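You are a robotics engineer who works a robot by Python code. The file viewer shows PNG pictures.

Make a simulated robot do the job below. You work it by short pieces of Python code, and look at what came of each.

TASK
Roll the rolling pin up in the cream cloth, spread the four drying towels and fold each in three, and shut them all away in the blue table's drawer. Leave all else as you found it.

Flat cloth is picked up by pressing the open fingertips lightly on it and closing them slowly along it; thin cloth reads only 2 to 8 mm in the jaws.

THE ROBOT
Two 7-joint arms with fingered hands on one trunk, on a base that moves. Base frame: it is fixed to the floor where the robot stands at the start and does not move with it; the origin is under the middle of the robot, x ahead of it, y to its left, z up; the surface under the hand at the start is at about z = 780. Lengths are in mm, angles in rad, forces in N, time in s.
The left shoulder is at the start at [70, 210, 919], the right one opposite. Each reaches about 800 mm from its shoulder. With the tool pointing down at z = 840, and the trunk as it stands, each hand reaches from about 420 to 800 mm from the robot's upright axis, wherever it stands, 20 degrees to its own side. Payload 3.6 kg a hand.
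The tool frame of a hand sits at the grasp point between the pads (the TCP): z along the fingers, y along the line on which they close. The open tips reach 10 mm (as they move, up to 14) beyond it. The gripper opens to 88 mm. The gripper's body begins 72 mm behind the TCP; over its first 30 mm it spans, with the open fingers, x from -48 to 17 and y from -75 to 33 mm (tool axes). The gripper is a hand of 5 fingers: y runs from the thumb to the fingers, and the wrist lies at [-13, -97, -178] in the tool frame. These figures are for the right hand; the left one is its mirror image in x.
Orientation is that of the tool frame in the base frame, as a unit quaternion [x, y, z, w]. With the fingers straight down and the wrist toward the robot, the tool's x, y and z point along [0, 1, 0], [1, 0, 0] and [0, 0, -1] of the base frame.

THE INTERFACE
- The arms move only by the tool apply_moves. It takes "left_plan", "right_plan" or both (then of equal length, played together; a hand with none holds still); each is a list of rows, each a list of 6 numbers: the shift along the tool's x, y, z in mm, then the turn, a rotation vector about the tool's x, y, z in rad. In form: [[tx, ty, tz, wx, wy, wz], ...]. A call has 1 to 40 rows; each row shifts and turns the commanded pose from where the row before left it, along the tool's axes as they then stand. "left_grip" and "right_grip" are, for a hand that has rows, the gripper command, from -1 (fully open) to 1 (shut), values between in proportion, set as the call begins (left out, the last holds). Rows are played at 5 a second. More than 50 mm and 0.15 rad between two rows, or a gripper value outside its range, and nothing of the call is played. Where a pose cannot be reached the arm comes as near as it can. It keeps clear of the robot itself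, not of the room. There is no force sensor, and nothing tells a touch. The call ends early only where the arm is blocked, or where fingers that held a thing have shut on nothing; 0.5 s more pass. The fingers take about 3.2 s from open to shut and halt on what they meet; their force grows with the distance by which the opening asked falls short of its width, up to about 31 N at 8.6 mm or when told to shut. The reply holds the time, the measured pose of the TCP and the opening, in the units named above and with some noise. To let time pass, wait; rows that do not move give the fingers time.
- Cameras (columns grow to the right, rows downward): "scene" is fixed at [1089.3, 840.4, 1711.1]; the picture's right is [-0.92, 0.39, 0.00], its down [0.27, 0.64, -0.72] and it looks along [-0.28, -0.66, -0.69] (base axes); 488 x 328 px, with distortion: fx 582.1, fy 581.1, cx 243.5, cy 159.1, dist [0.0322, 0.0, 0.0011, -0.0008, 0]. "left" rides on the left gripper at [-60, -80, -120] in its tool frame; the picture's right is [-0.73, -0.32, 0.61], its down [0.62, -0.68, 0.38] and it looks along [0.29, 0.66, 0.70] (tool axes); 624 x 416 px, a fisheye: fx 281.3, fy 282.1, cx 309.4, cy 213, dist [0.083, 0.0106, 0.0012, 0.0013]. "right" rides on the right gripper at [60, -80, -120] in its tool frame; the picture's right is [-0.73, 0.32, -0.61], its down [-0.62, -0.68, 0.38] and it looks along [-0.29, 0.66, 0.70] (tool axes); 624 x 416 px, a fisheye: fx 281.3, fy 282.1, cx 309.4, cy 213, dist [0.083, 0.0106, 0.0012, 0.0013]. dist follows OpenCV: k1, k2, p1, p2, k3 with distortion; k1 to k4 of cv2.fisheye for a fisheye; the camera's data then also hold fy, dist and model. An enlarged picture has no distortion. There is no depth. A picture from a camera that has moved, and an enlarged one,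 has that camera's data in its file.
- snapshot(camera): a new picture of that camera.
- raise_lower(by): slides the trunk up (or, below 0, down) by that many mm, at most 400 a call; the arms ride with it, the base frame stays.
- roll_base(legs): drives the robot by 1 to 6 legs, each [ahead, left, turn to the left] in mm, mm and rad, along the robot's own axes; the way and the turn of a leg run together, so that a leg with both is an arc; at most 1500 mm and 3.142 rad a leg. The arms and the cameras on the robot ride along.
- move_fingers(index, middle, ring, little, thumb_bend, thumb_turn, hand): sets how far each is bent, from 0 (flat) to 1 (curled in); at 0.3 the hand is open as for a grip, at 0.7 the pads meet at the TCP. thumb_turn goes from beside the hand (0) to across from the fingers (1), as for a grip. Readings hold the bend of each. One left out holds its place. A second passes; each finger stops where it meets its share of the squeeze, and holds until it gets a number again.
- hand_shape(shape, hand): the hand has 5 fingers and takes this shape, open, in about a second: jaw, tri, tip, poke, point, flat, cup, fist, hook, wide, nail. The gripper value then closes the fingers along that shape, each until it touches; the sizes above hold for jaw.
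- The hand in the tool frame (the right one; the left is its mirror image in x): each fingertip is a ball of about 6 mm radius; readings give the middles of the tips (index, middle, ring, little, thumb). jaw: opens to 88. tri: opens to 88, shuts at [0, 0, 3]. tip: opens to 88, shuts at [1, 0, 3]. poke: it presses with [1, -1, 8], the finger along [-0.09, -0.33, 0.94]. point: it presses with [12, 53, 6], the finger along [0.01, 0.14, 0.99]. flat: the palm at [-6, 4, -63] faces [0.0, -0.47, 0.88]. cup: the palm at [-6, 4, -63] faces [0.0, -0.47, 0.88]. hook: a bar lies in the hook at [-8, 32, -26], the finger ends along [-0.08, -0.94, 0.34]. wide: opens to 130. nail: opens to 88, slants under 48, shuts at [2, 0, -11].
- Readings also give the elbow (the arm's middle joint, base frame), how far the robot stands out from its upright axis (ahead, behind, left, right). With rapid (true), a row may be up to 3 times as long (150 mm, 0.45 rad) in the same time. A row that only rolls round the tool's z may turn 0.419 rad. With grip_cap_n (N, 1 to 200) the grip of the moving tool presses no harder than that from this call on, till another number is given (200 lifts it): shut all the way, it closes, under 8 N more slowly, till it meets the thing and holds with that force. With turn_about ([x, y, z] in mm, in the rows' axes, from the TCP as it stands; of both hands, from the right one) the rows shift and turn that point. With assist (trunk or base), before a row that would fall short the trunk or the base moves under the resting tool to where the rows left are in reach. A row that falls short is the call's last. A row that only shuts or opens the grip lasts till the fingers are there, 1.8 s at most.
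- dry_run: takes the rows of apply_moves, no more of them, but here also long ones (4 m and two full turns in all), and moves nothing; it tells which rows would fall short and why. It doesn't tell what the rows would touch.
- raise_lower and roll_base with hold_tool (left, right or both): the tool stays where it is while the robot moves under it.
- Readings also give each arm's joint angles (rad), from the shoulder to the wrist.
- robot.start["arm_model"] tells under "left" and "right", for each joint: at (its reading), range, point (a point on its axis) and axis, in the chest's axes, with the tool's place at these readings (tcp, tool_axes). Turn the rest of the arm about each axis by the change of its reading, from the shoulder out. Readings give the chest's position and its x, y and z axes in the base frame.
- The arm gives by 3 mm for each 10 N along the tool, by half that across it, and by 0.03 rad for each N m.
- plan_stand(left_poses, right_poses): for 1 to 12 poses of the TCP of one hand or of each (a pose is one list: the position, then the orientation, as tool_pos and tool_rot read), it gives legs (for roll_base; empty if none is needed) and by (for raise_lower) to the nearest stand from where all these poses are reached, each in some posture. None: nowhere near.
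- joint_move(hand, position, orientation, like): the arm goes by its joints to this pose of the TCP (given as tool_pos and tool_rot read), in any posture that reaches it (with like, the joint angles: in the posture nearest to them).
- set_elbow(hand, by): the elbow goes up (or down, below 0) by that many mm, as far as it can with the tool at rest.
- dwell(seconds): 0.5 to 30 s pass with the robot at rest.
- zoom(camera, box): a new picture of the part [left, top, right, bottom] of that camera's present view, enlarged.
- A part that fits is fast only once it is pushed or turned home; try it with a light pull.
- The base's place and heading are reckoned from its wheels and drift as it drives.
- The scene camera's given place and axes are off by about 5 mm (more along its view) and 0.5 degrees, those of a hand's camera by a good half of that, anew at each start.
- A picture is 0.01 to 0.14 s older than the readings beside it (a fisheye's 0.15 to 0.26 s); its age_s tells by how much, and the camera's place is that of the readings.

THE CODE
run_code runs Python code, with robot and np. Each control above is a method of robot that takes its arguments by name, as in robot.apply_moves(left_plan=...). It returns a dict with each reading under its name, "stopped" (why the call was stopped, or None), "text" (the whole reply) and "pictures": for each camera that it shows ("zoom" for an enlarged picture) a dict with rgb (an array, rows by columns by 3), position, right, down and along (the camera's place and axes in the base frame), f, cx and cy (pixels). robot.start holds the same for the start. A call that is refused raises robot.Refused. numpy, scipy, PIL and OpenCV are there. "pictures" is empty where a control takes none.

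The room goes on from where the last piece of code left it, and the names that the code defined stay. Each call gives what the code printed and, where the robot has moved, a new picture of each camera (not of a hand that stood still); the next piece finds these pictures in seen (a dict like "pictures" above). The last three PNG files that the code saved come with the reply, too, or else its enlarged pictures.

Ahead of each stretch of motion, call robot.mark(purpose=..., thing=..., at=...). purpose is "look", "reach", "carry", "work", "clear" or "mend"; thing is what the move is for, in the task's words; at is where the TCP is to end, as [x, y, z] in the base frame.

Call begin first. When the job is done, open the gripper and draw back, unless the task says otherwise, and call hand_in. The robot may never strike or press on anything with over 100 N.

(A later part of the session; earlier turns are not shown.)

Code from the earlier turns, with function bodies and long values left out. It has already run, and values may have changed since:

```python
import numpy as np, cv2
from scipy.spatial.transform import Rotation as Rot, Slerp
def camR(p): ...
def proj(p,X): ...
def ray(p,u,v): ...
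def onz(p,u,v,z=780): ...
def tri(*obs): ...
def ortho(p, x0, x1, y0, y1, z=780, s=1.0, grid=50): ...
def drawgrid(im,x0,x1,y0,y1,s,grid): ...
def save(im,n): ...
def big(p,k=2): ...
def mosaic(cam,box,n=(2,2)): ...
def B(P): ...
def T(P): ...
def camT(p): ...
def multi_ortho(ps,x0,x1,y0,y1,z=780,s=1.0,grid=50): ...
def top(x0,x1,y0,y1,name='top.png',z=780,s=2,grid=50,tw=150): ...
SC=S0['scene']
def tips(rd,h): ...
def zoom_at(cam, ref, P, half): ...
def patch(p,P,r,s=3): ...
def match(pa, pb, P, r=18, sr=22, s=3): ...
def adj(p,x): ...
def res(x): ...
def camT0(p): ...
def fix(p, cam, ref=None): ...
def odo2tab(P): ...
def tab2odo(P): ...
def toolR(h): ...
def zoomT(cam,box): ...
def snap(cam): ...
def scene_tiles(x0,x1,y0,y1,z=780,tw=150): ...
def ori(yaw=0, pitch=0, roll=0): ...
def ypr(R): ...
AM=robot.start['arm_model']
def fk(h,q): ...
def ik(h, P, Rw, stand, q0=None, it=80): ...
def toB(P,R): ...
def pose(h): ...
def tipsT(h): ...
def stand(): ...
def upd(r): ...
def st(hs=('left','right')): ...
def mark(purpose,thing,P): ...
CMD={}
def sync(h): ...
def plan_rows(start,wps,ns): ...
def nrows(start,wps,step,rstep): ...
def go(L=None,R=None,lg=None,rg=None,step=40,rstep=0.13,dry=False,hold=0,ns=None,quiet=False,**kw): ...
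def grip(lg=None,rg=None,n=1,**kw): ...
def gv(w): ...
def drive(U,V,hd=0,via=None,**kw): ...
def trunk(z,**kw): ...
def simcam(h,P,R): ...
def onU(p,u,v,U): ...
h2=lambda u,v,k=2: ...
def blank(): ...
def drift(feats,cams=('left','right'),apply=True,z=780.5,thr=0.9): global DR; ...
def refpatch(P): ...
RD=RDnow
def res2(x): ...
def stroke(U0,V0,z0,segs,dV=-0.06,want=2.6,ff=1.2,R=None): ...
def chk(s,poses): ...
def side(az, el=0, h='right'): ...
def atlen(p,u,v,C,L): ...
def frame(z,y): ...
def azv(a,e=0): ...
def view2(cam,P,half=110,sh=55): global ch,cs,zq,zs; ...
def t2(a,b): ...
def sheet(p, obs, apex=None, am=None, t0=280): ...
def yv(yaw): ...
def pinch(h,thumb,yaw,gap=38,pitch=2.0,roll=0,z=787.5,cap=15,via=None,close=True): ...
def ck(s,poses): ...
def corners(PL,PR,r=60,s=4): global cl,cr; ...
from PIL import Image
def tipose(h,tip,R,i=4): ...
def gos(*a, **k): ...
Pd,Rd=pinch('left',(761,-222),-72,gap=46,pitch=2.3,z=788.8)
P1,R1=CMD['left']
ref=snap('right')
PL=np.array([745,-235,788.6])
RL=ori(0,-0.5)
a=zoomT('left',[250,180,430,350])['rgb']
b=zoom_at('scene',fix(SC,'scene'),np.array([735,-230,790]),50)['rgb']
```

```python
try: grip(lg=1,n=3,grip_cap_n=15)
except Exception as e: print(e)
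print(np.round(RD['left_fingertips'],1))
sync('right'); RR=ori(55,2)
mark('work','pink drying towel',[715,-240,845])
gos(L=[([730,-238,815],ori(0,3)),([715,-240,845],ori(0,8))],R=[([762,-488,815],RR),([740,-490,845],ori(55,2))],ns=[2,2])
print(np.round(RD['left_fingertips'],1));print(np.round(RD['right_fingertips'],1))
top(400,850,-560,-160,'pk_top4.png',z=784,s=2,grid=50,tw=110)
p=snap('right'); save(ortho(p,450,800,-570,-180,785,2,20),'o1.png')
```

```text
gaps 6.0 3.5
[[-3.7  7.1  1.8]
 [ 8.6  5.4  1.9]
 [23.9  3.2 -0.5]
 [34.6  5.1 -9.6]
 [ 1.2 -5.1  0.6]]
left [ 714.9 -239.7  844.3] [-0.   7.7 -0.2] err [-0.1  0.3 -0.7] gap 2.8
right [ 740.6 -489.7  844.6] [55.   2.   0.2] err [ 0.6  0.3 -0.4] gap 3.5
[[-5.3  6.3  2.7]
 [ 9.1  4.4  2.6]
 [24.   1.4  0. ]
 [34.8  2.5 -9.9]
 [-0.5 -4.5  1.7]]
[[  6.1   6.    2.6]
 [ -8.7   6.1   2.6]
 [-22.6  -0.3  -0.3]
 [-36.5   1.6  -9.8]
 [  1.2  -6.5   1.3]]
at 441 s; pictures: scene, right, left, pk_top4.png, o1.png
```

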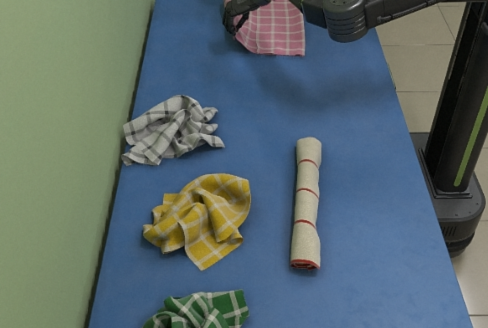

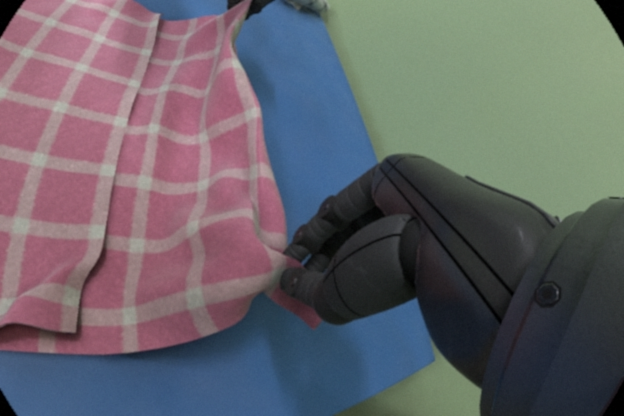

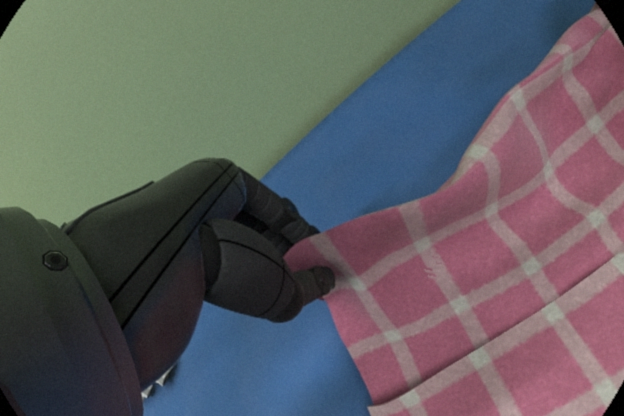

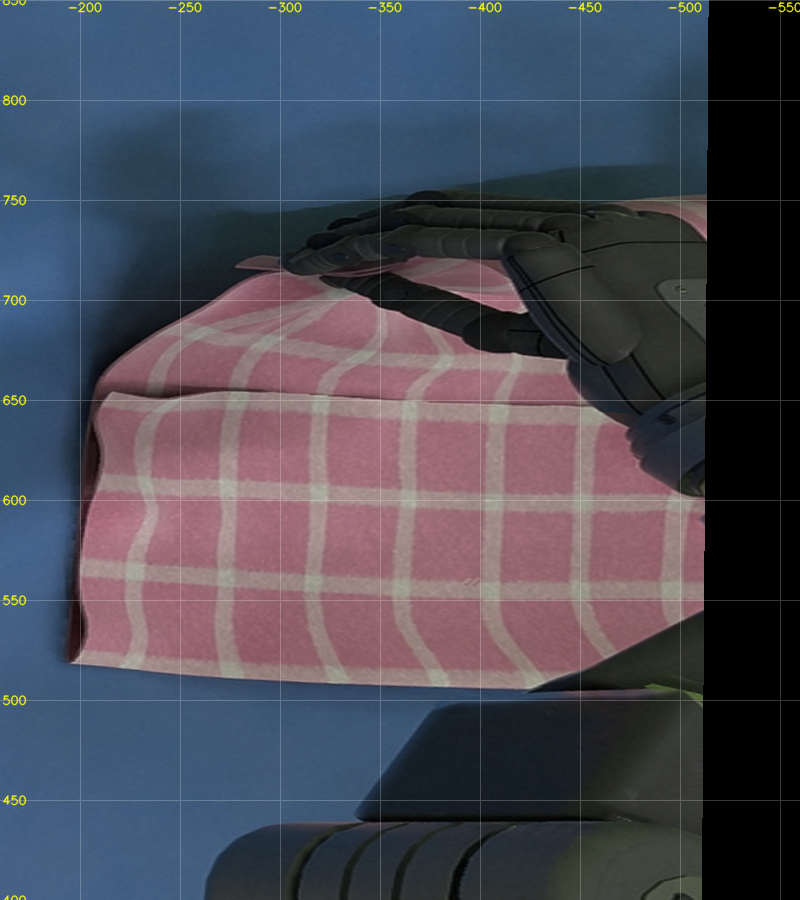

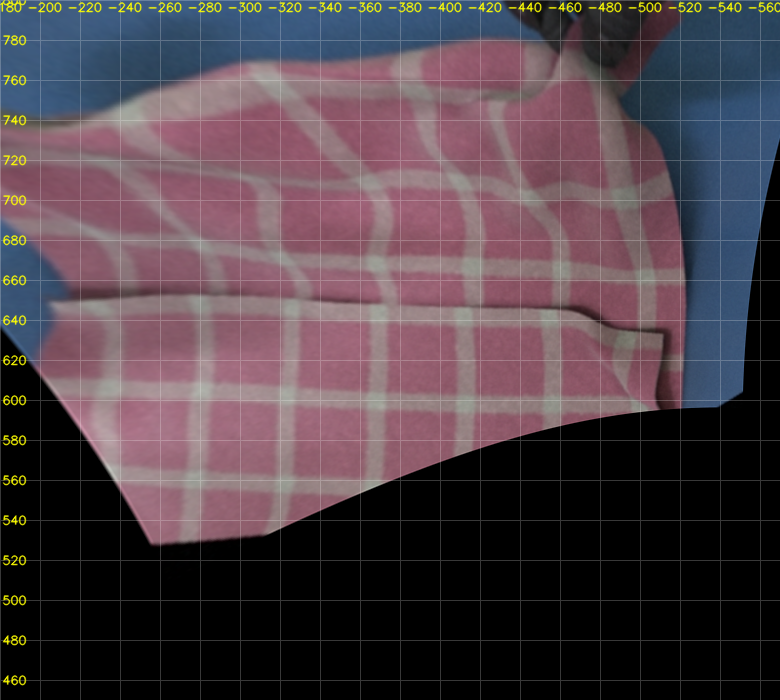

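```python
def pit(R,a): return Rot.from_euler('y',-a,degrees=True).as_matrix()@R
mark('work','pink drying towel',[580,-219,802])
L_=[([690,-232,860],ori(0,14)),([650,-226,864],ori(0,22)),([605,-221,842],ori(0,30)),([581,-219,804],ori(0,35))]
R_=[([700,-484,875],pit(RR,8)),([640,-478,888],pit(RR,16)),([570,-473,860],pit(RR,24)),([533,-471,806],pit(RR,30))]
go(L=L_,R=R_,dry=True)
gos(L=L_,R=R_,ns=[2,3,3,3])
top(400,850,-560,-160,'pk_top4.png',z=784,s=2,grid=50,tw=110)
b=zoom_at('scene',fix(SC,'scene'),np.array([580,-260,790]),110)['rgb']; save(b,'z3.png')
```

```text
8 rows: left hand would fall short: row 6, 7, 8 (row 6: joint 3, 6 at its end (1 is at the shoulder); short by 5.0 mm and 0.017 rad; another posture of the arm reaches the last pose; with assist the robot looks for a place from which the rows are in reach)
left fingertips at the last pose, as now bent (base frame): [[448.0, -426.0, 805.0], [452.0, -411.0, 805.0], [454.0, -395.0, 804.0], [455.0, -384.0, 814.0], [441.0, -417.0, 801.0]]
right fingertips at the last pose, as now bent (base frame): [[303.0, -622.0, 802.0], [309.0, -634.0, 808.0], [309.0, -648.0, 815.0], [311.0, -656.0, 829.0], [294.0, -633.0, 802.0]]
left [ 608.9 -221.3  843.9] [-0.4 28.9  0.1] err [27.9 -2.3 39.9] gap 2.8
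right [ 570.3 -473.   859. ] [ 58.5  15.5 -20.3] err [37.3 -2.  53. ] gap 3.2
at 444 s; pictures: scene, right, left, pk_top4.png, z3.png
```

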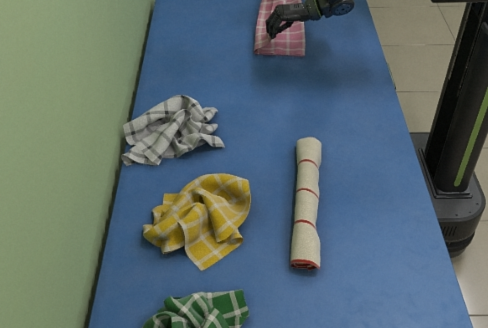

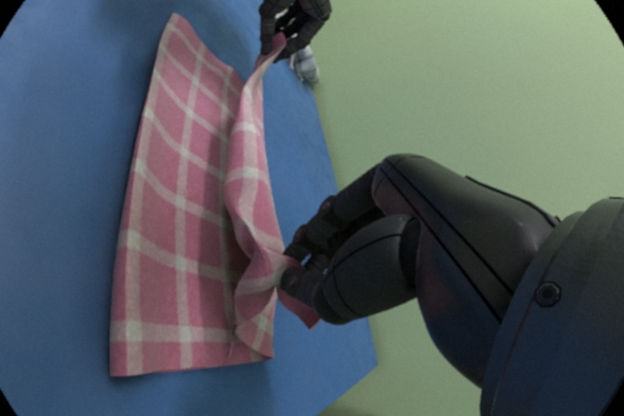

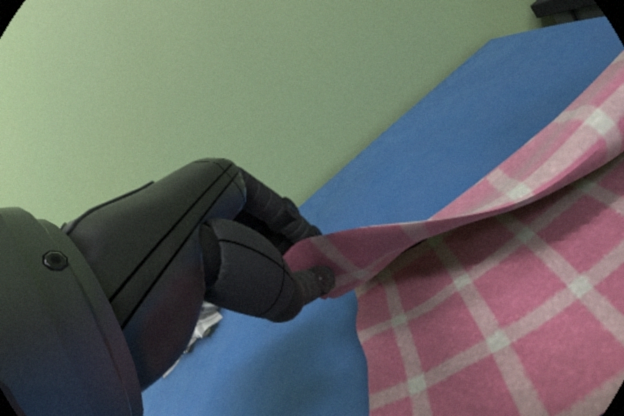

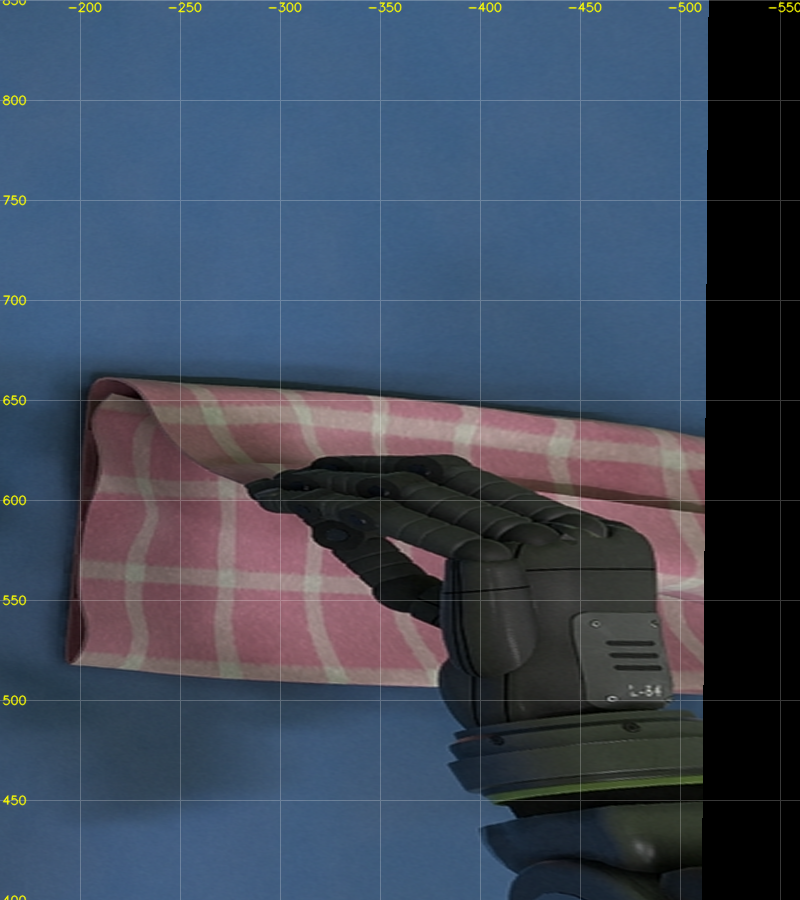

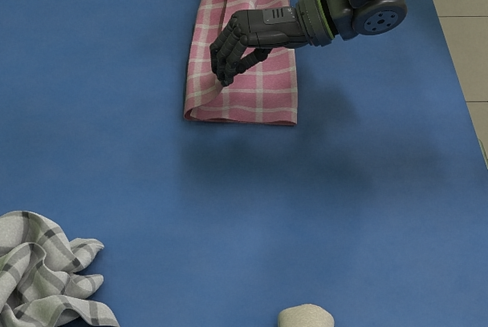

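```python
print(RD['text'][:500])
sync('left'); sync('right'); st()
print(AM['left']['range'], AM['right']['range'])
s=stand()
for zc in (1120,1170,1225):
  for yaw,p_ in ((0,35),(-15,35),(-20,25),(0,20)):
    a=ik('left',[581,-219,804],ori(yaw,p_),(s[0],s[1],0,zc),q0=RD['left_joint angles'])
    print(zc,yaw,p_,round(a[1]),round(float(a[3]),2),a[0].round(2))
```

```text
clock: 444.1
left_tool_pos: [468.3, -430.9, 843.9]
left_tool_rot: [0.812, 0.528, 0.137, 0.209]
left_finger_gap: 2.8
left_shape: jaw
left_bend: [0.69, 0.71, 0.71, 0.72, 0.69, 1.0]
left_fingertips: [[-6.2, 7.4, 2.5], [9.1, 4.4, 2.6], [24.1, 1.0, -0.2], [34.8, 2.5, -9.9], [-0.5, -4.5, 1.7]]
left_joint angles: [1.925, 0.012, -2.56, 2.091, 0.384, -1.414, 2.627]
left_elbow: [404.0, -225.0, 1204.0]
left hand out of reach, approached as far as the arm can: row 8 (row 8: joint 3, 6 at its end (1 is at th
left [ 608.9 -221.3  843.9] [-0.4 28.9  0.1] gap 2.8 q [ 1.92  0.01 -2.56  2.09  0.38 -1.41  2.63]
right [ 570.3 -473.   859. ] [ 58.5  15.5 -20.3] gap 3.2 q [ 1.42  1.37 -1.85  2.22  0.69 -0.34  0.27]
stand [ 103.  -261.6   -0.  1119.9] t 444.1
[[-1.15192, 2.96706], [-0.40143, 2.56563], [-2.56563, 2.56563], [0.03491, 2.51327], [-2.86234, 2.86234], [-1.41372, 1.41372], [-3.00197, 3.00197]] [[-1.15192, 2.96706], [-0.40143, 2.56563], [-2.56563, 2.56563], [0.03491, 2.51327], [-2.86234, 2.86234], [-1.41372, 1.41372], [-3.00197, 3.00197]]
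1120 0 35 30 0.03 [ 1.77  0.14 -2.54  2.02  0.2  -1.38  2.53]
1120 -15 35 0 0.38 [ 0.44  0.63 -1.15  2.11 -0.48 -1.04  1.25]
1120 -20 25 0 0.33 [ 0.82  0.72 -1.45  2.13 -0.14 -1.08  1.33]
1120 0 20 0 0.03 [ 1.76  0.17 -2.45  2.08  0.36 -1.38  2.44]
1170 0 35 32 0.03 [ 1.57  0.16 -2.54  1.88  0.06 -1.38  2.52]
1170 -15 35 0 0.46 [ 0.42  0.62 -1.23  1.96 -0.62 -0.96  1.4 ]
1170 -20 25 0 0.43 [ 0.69  0.69 -1.43  2.   -0.27 -0.98  1.37]
1170 0 20 0 0.03 [ 1.62  0.14 -2.49  1.96  0.27 -1.38  2.47]
1225 0 35 0 0.5 [ 0.06  0.28 -0.87  1.73 -0.95 -0.91  1.33]
1225 -15 35 0 0.54 [ 0.39  0.57 -1.27  1.78 -0.78 -0.87  1.57]
1225 -20 25 0 0.54 [ 0.6   0.63 -1.43  1.83 -0.41 -0.87  1.45]
1225 0 20 0 0.27 [ 0.26  0.36 -0.98  1.8  -0.47 -1.15  1.17]
at 444 s; pictures: none, as the robot has not moved
```

```python
_go0=go
def go(L=None,R=None,dry=False,check=True,**k):
    if dry: return _go0(L=L,R=R,dry=True,**k)
    if check:
        import io,contextlib
        kk={a:b for a,b in k.items() if a in('step','rstep','ns')}
        with contextlib.redirect_stdout(io.StringIO()): r=_go0(L=L,R=R,dry=True,**kk)
        if 'every row is in reach' not in r['text']:
            print('DRY:',r['text'][:500]); raise ValueError('not in reach')
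    r=_go0(L=L,R=R,**k)
    if 'out of reach' in r['text']:
        print([l for l in r['text'].split('\n') if 'out of reach' in l])
        for h,w in(('left',L),('right',R)):
            if w is not None: sync(h)
        raise ValueError('fell short')
    return r
r=upd(robot.set_elbow(hand='left',by=-170)); sync('left'); st()
L_=[([581,-219,804],ori(-12,35))]
R_=[([533,-471,806],pit(RR,30))]
gos(L=L_,R=R_,ns=[3])
b=zoom_at('scene',fix(SC,'scene'),np.array([580,-260,790]),110)['rgb']; save(b,'z3.png')
```

```text
left [ 609.  -221.   844.3] [-0.4 28.9  0.1] gap 2.8 q [ 1.92  0.01 -2.56  2.09  0.38 -1.41  2.63]
right [ 570.4 -473.   858.9] [ 58.4  15.4 -20.3] gap 3.2 q [ 1.42  1.37 -1.85  2.22  0.69 -0.34  0.27]
stand [ 103.  -261.6   -0.  1119.9] t 444.9
DRY: left hand would fall short: row 1, 2, 3 (row 1: joint 3, 6 at its end (1 is at the shoulder); short by 14.0 mm and 0.07 rad; another posture of the arm reaches the last pose; with assist the robot looks for a place from which the rows are in reach)
left fingertips at the last pose, as now bent (base frame): [[447.0, -427.0, 805.0], [454.0, -414.0, 805.0], [459.0, -399.0, 804.0], [462.0, -388.0, 813.0], [441.0, -417.0, 801.0]]
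right fingertips at the last pose, as now bent (base frame): [[302.0, 
Traceback (most recent call last):
  File "code164", line 21, in <module>
    gos(L=L_,R=R_,ns=[3])
    ~~~^^^^^^^^^^^^^^^^^^
  File "code154", line 4, in gos
    try: return go(*a,**k)
                ~~^^^^^^^^
  File "code164", line 10, in go
    print('DRY:',r['text'][:500]); raise ValueError('not in reach')
                                   ^^^^^^^^^^^^^^^^^^^^^^^^^^^^^^^^
ValueError: not in reach
at 445 s; pictures: scene
```

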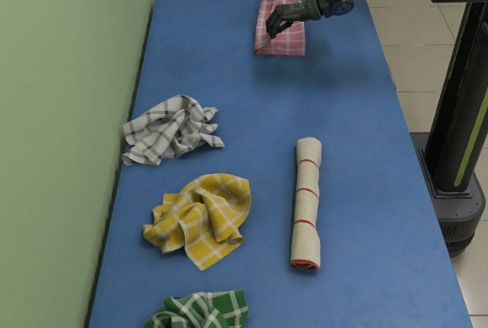

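```python
import io,contextlib
def dr(**k):
    with contextlib.redirect_stdout(io.StringIO()): r=_go0(dry=True,**k)
    return r['text'].split('\n')[0][:170]
P=CMD['left'][0]
for yaw in (10,0,-15,-30,-45):
    for p_ in (0,15,29):
        print(yaw,p_,dr(L=[(P,ori(yaw,p_))],rstep=0.06)[:110],'|',dr(L=[(P,ori(yaw,p_)),([581,-219,804],ori(yaw,p_))],rstep=0.06,step=15)[:110])
```

```text
10 0 every row is in reach | every row is in reach
10 15 every row is in reach | every row is in reach
10 29 every row is in reach | left hand would fall short: row 5, 6, 7, 8 (row 5: joint 3, 6 at its end (1 is at the shoulder); short by 12.0
0 0 every row is in reach | every row is in reach
0 15 every row is in reach | every row is in reach
0 29 every row is in reach | left hand would fall short: row 2, 3, 4, 5 (row 2: joint 3, 6 at its end (1 is at the shoulder); short by 10.0
-15 0 every row is in reach | every row is in reach
-15 15 every row is in reach | every row is in reach
-15 29 every row is in reach | every row is in reach
-30 0 every row is in reach | every row is in reach
-30 15 every row is in reach | every row is in reach
-30 29 every row is in reach | every row is in reach
-45 0 every row is in reach | every row is in reach
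-45 15 every row is in reach | every row is in reach
-45 29 every row is in reach | every row is in reach
at 445 s; pictures: scene
```

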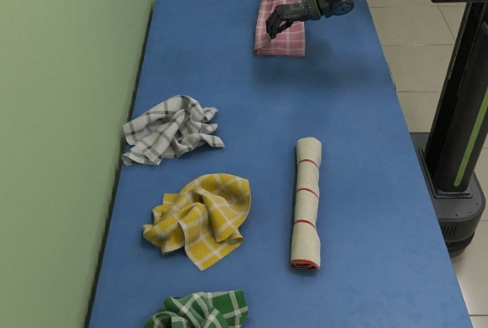

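```python
L_=[([604,-221,838],ori(-22,27)),([581,-219,804],ori(-22,30))]
R_=[([562,-473,850],pit(RR,25)),([533,-471,806],pit(RR,30))]
gos(L=L_,R=R_,ns=[3,3])
st()
b=zoom_at('scene',fix(SC,'scene'),np.array([580,-260,790]),110)['rgb']; save(b,'z3.png')
```

```text
left [ 580.4 -219.2  803.8] [-21.8  29.9  -0. ] err [-0.6 -0.2 -0.2] gap 2.8
right [ 532.9 -470.8  806.3] [ 59.4  18.5 -25.3] err [-0.1  0.2  0.3] gap 3.2
left [ 580.4 -219.2  803.8] [-21.8  29.9  -0. ] gap 2.8 q [ 1.62  0.43 -2.45  2.13 -0.25 -1.25  2.24]
right [ 532.9 -470.8  806.3] [ 59.4  18.5 -25.3] gap 3.2 q [ 0.92  1.39 -1.61  2.25 -0.22 -0.33  0.92]
stand [ 103.  -261.6   -0.  1121.2] t 447.0
at 447 s; pictures: scene, right, left, z3.png
```

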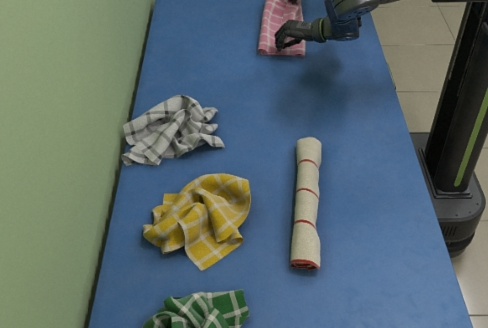

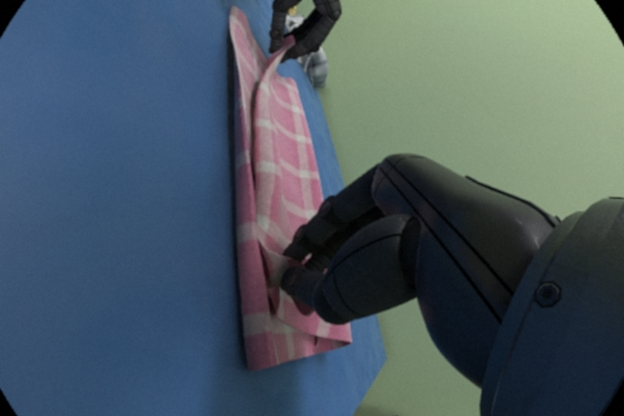

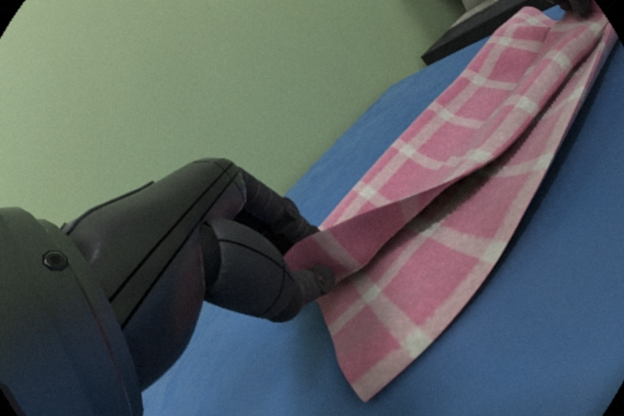

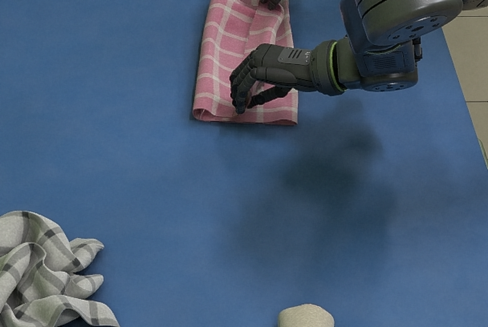

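```python
mark('clear','pink drying towel',[460,-215,850])
L_=[([568,-219,803],ori(-22,16)),([522,-215,802],ori(-20,0)),([478,-213,804],ori(-20,0)),([465,-213,850],ori(-25,0))]
R_=[([527,-474,806],pit(RR,20)),([500,-484,804],ori(50,0)),([470,-492,806],ori(45,0)),([462,-492,850],ori(45,0))]
gos(L=L_,R=R_,ns=[3,4,3,2],lg=gv(28),rg=gv(28),grip_cap_n=200)
st()
top(400,750,-560,-160,'pk_top4.png',z=786,s=2,grid=50,tw=110)
p=snap('right'); save(ortho(p,450,720,-570,-170,787,2.5,20),'o1.png')
```

```text
left [ 465.2 -213.3  849.4] [-24.7   0.3   0. ] err [ 0.2 -0.3 -0.6] gap 28.5
right [ 462.  -491.6  850.2] [44.8  0.2 -0. ] err [-0.   0.4  0.2] gap 28.3
left [ 465.2 -213.3  849.4] [-24.7   0.3   0. ] gap 28.5 q [ 1.77  0.54 -2.18  2.46  0.56 -1.17  1.8 ]
right [ 462.  -491.6  850.2] [44.8  0.2 -0. ] gap 28.3 q [ 1.48  1.55 -1.88  2.42  1.13 -0.67  0.22]
stand [ 103.  -261.6   -0.  1123.3] t 449.9
at 450 s; pictures: scene, right, left, pk_top4.png, o1.png
```

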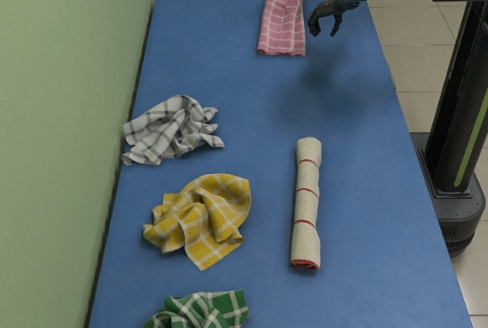

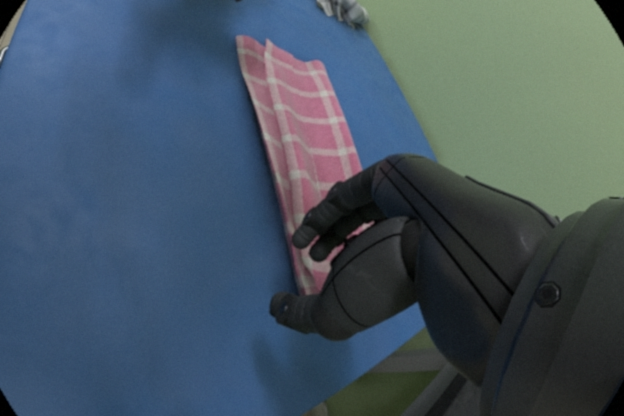

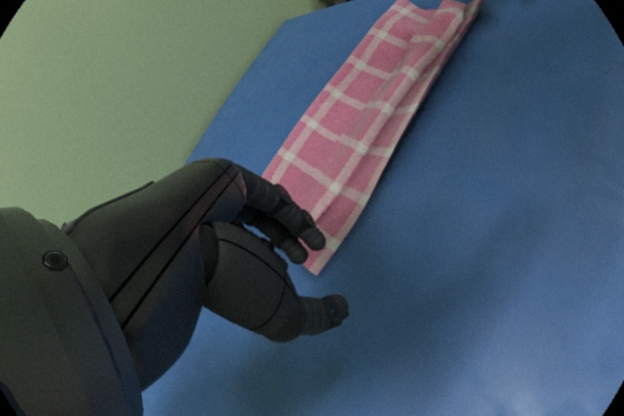

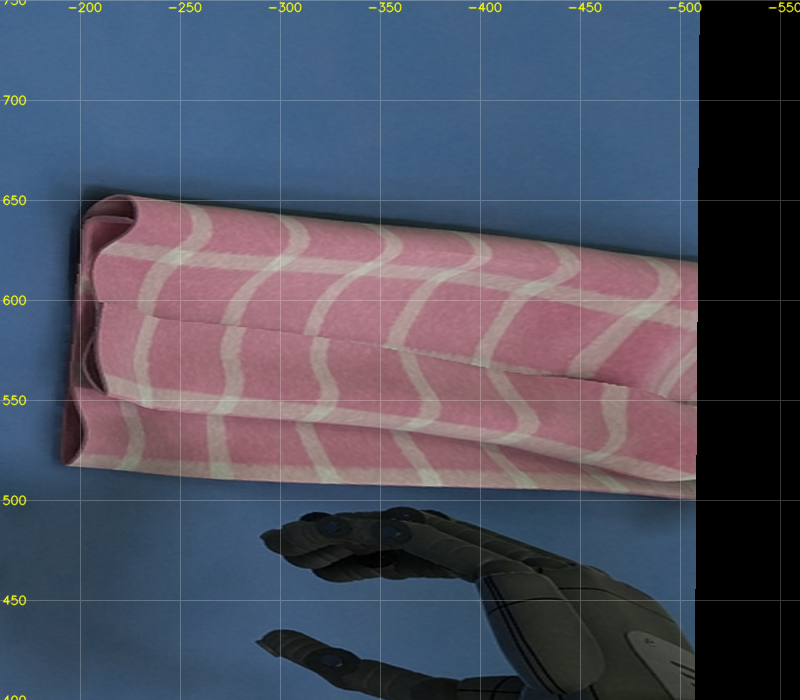

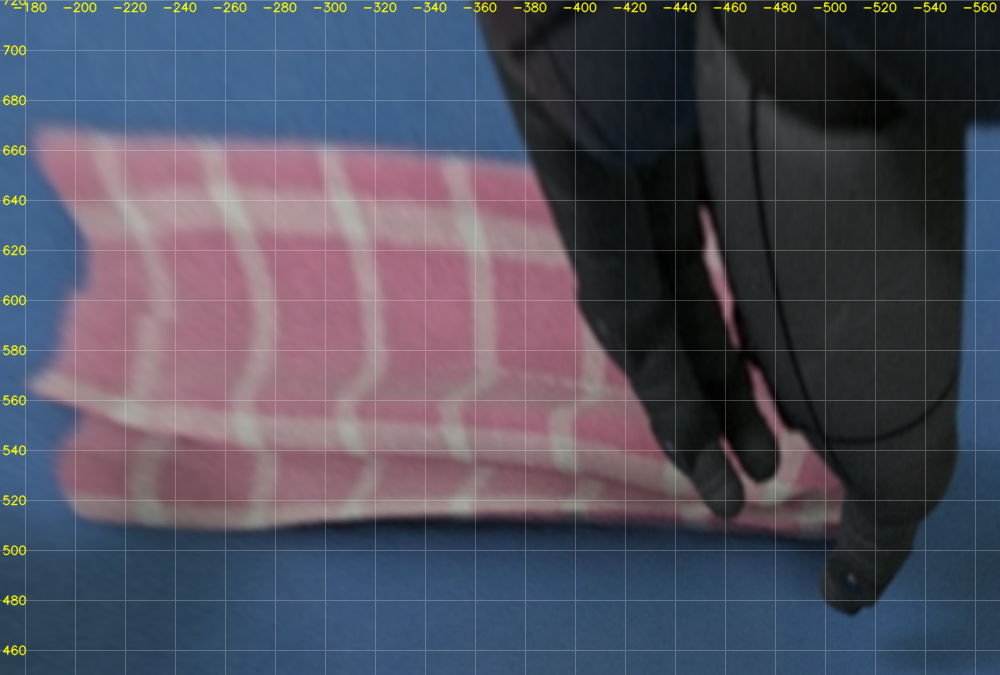

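```python
pl=snap('left'); pr=snap('right')
tl_=scene_tiles(490,680,-520,-190,790,tw=90)
rows=[]
for z in (786,792):
    a=multi_ortho(tl_,490,670,-520,-180,z,3,20); b=ortho(pl,490,670,-520,-180,z,3,20)
    save(np.vstack([a,b]),f'h{z}.png')
```

```text
at 450 s; pictures: h786.png, h792.png
```

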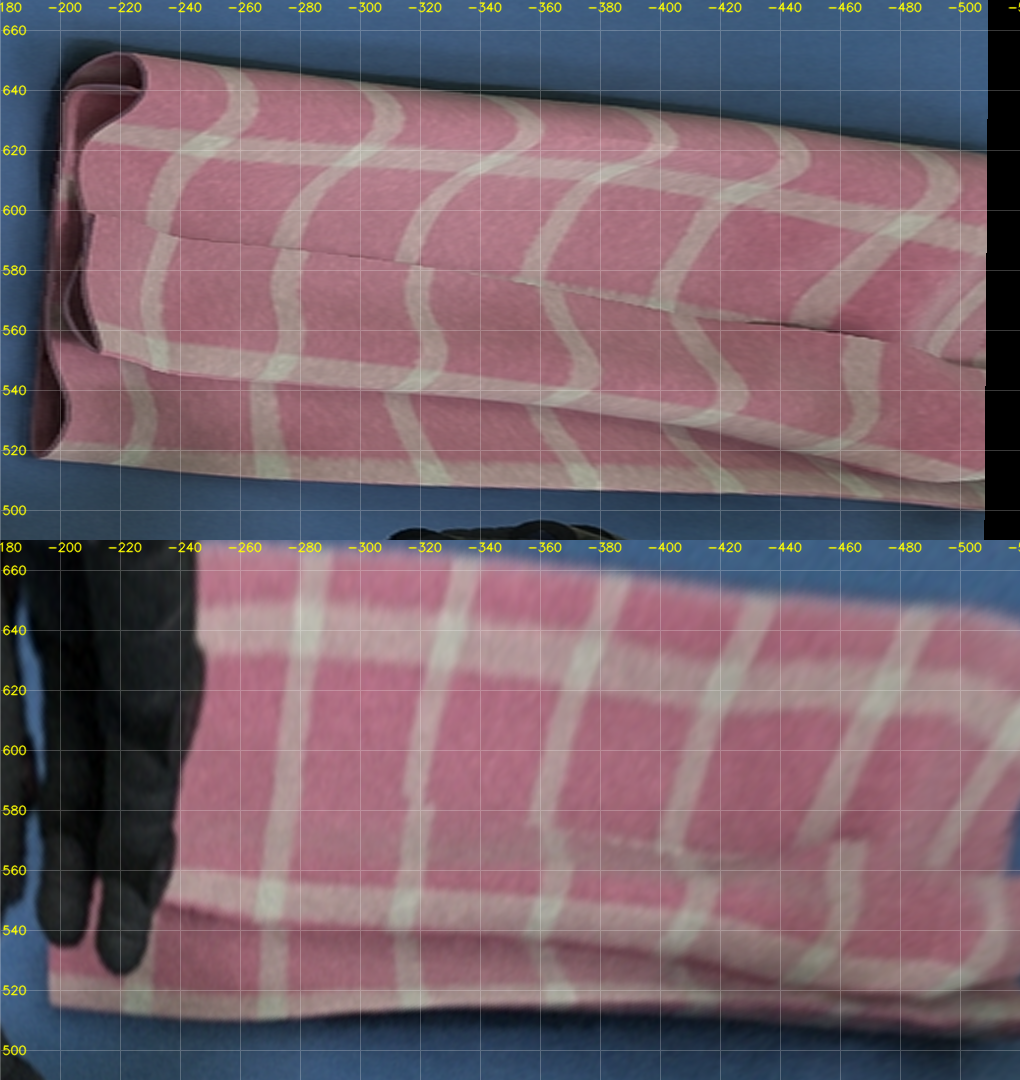

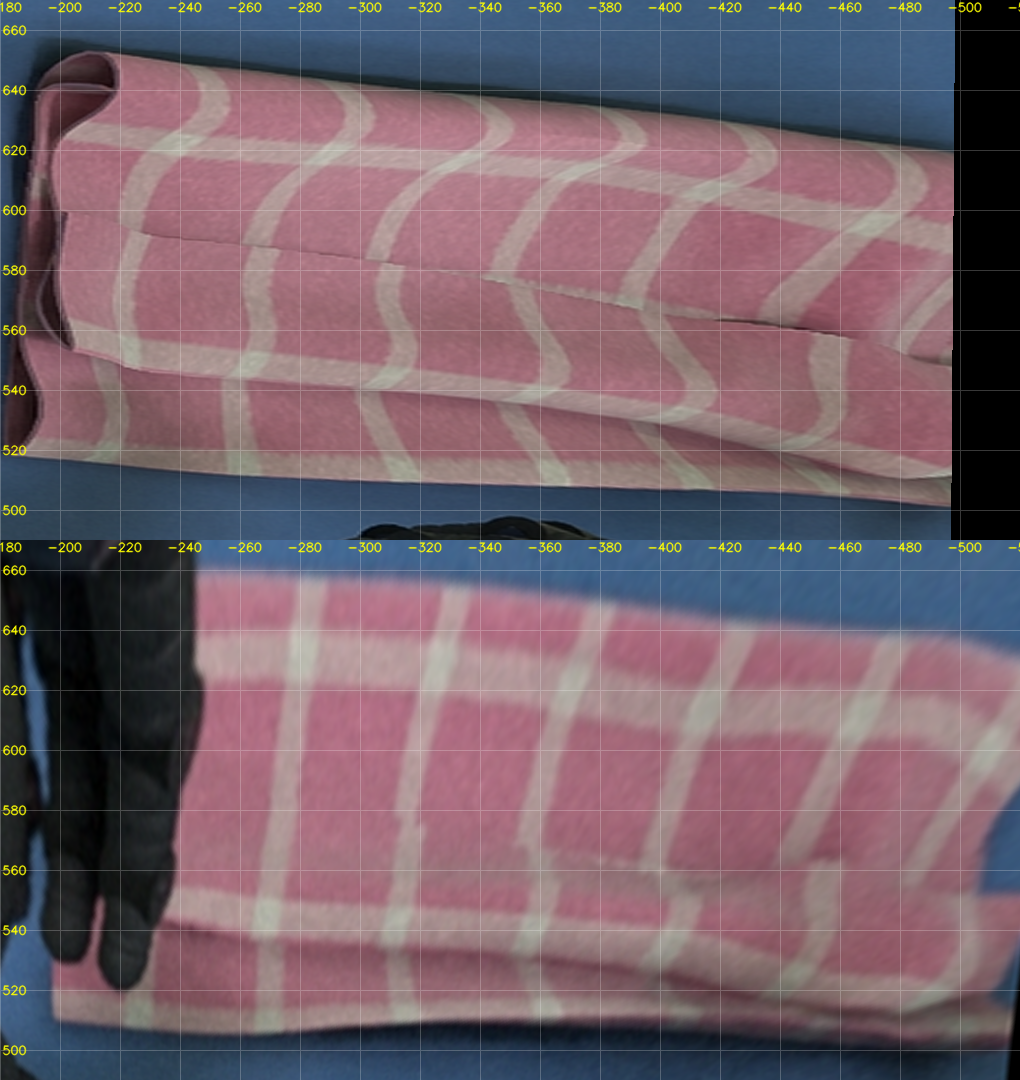

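```python
mark('mend','pink drying towel',[470,-455,800])
trunk(1200,hold_tool='both')
def fpose(h,tip,R,gap):
    sx=1 if h=='right' else -1
    return (np.asarray(tip,float)-R@np.array([-2*sx,gap/2+6,3.2]),R)
Rr=ori(8,-9)
W=[fpose('right',t,Rr,60) for t in [(580,-458,822),(573,-458,793.3),(535,-456,793.6),(508,-452,797)]]
go(L=[([470,-120,880],ori(-25,0))],R=W[:1],rg=gv(60))
go(R=W[1:],ns=[2,3,2])
tl_=scene_tiles(470,680,-520,-190,790,tw=90); save(multi_ortho(tl_,450,670,-520,-180,787,3,20),'h1.png')
```

```text
left [ 469.8 -119.4  880.5] [-25.2   0.1  -0.3] err [-0.2  0.6  0.5] gap 28.5
right [ 545.2 -460.8  830.7] [ 7.6 -9.1 -0.5] err [ 0.2  0.1 -0.1] gap 58.4
right [ 473.1 -455.   805.8] [ 7.7 -9.  -0.4] err [ 0.1 -0.1  0. ] gap 58.4
at 455 s; pictures: scene, right, left, h1.png
```

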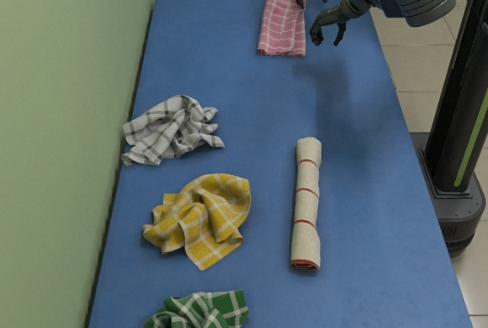

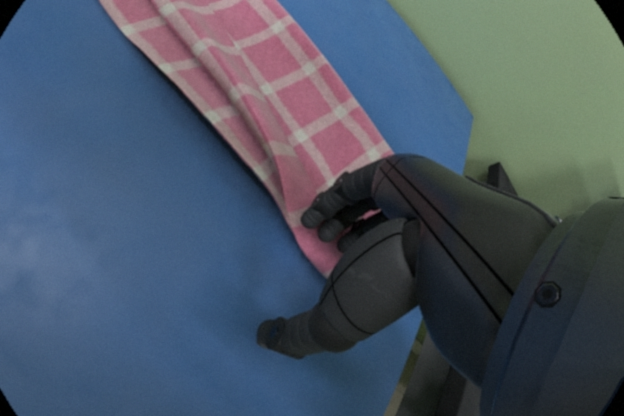

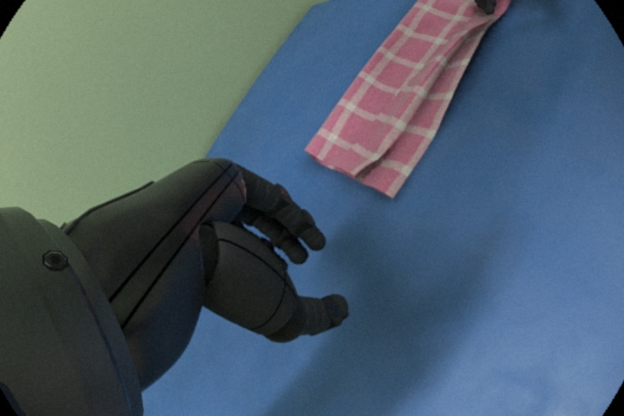

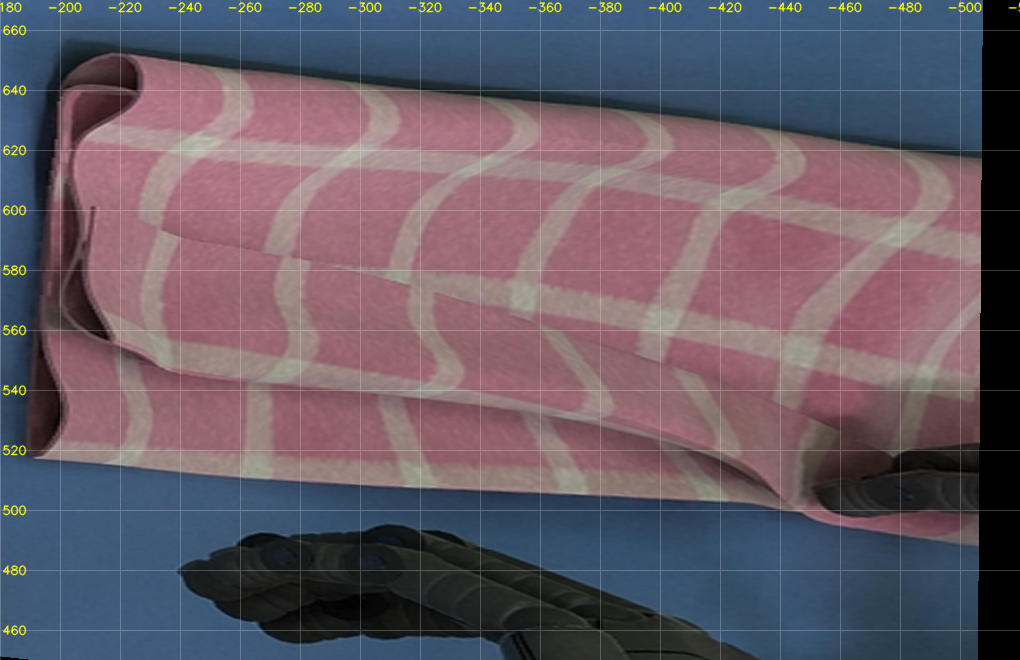

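```python
a=zoomT('right',[220,130,400,300])['rgb']; ref=snap('left'); b=zoom_at('left',ref,np.array([520,-430,790]),80)['rgb']; save(a,'z1.png'); save(b,'z2.png')
b=zoomT('scene',[265,0,315,34])['rgb']; Image.fromarray(b).resize((976,656),Image.LANCZOS).save('z3.png')
print(tipsT('right').round(1))
```

```text
[[ 507.5 -445.1  797. ]
 [ 509.7 -459.9  797.4]
 [ 510.7 -473.   800.6]
 [ 515.6 -484.2  811.3]
 [ 438.  -459.3  809.7]]
at 455 s; pictures: z1.png, z2.png, z3.png
```

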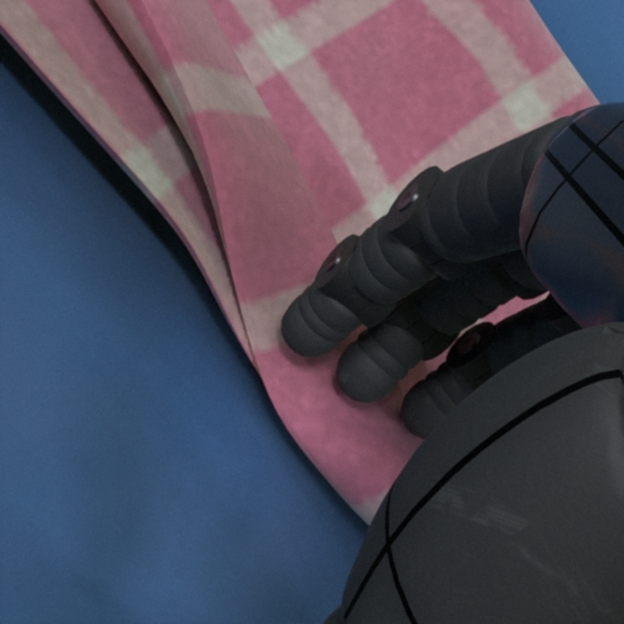

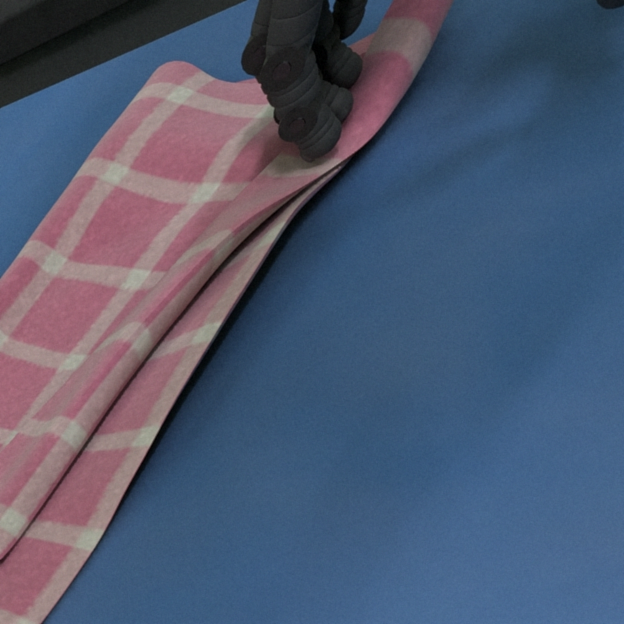

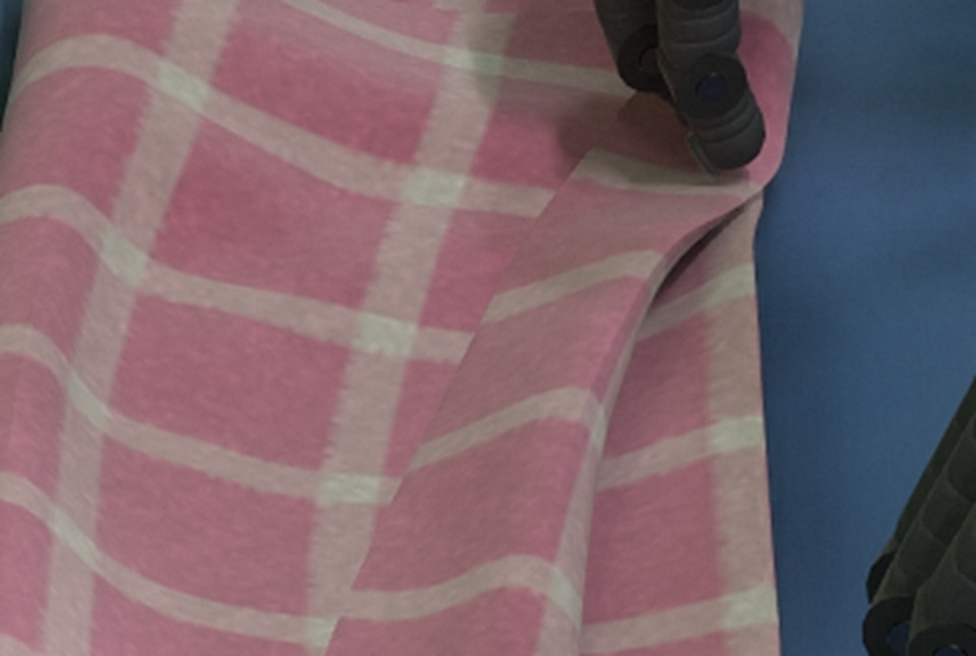

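```python
W=[fpose('right',t,Rr,60) for t in [(495,-452,793),(478,-452,790),(462,-452,790),(462,-450,815)]]
go(R=W,ns=[1,1,1,2])
b=zoomT('scene',[265,0,325,40])['rgb']; Image.fromarray(b).resize((976,656),Image.LANCZOS).save('z3.png')
ref=snap('left'); b=zoom_at('left',ref,np.array([520,-400,790]),130)['rgb']; save(b,'z2.png')
```

```text
right [ 426.8 -452.5  823.8] [ 7.7 -9.1 -0.5] err [-0.2  0.4  0. ] gap 58.4
at 457 s; pictures: scene, right, z3.png, z2.png
```

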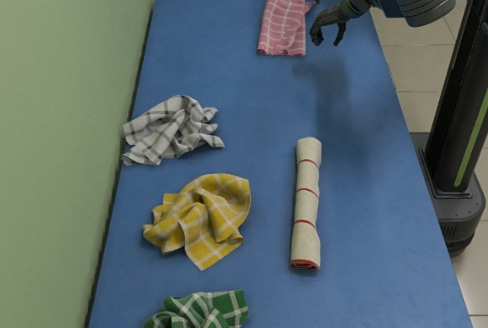

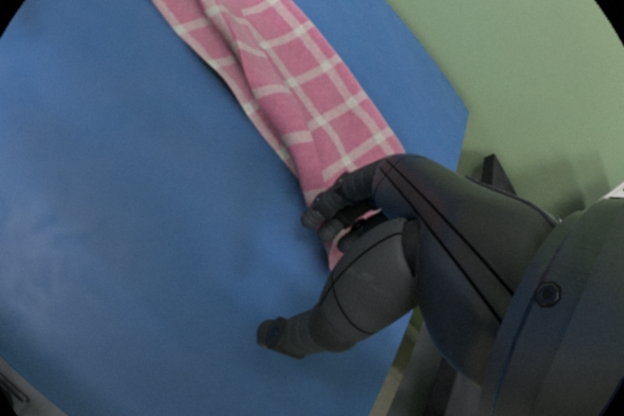

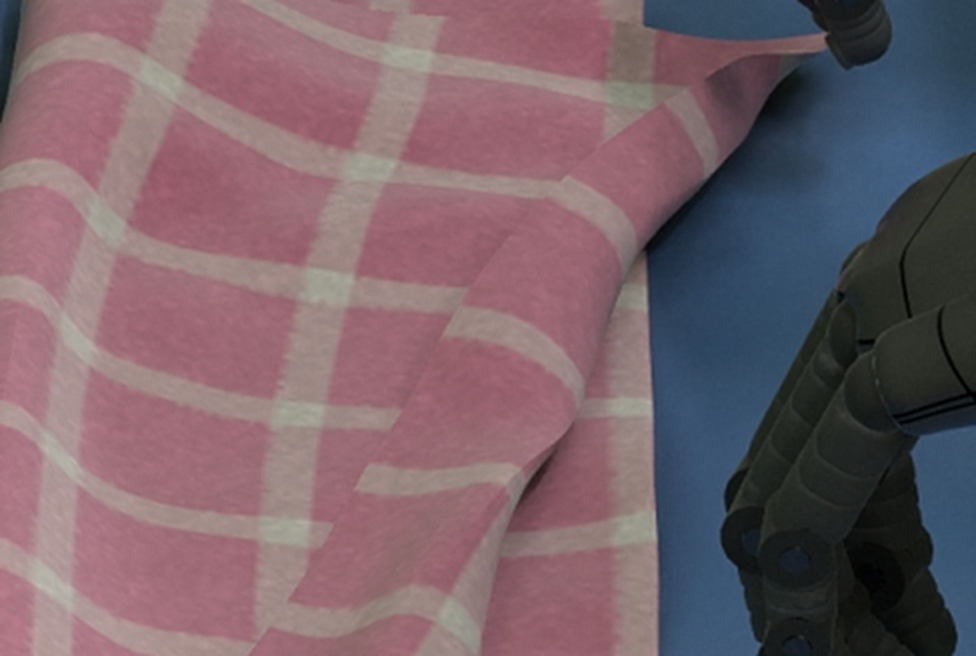

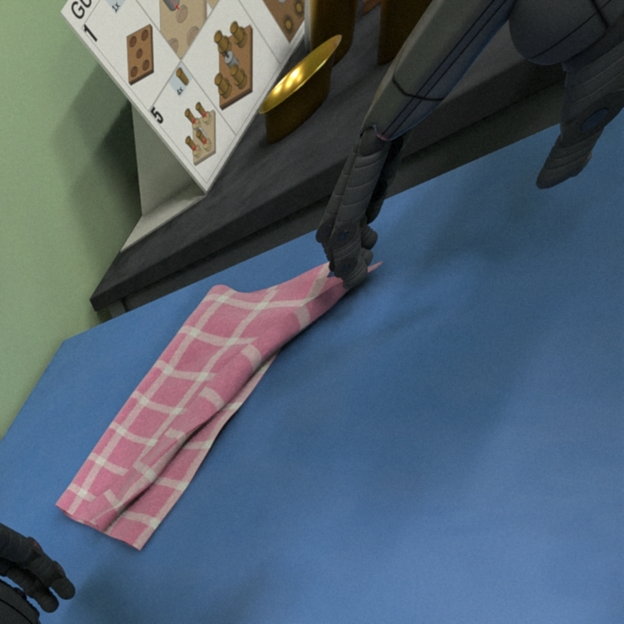

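```python
Rr=ori(0,-9)
W=[fpose('right',t,Rr,60) for t in [(490,-497,818),(494,-497,796),(490,-450,795),(503,-390,794.5),(520,-320,794),(530,-260,794),(535,-205,794),(520,-180,800),(520,-180,830)]]
go(L=[([480,30,900],ori(-20,0))],R=W[:1])
go(R=W[1:],ns=[2,3,3,3,3,3,1,1])
tl_=scene_tiles(440,680,-520,-190,790,tw=90); save(multi_ortho(tl_,430,670,-520,-170,787,3,20),'h1.png')
```

```text
left [480.1  30.8 899.5] [-20.1  -0.2  -0.3] err [ 0.1  0.8 -0.5] gap 28.5
right [ 455.2 -494.8  827.1] [-0.1 -9.4 -0.3] err [0.2 0.2 0.3] gap 58.4
right [ 485.7 -177.9  837.3] [-0.1 -9.4 -0.3] err [ 0.7  0.1 -1.5] gap 58.7
at 464 s; pictures: scene, right, left, h1.png
```

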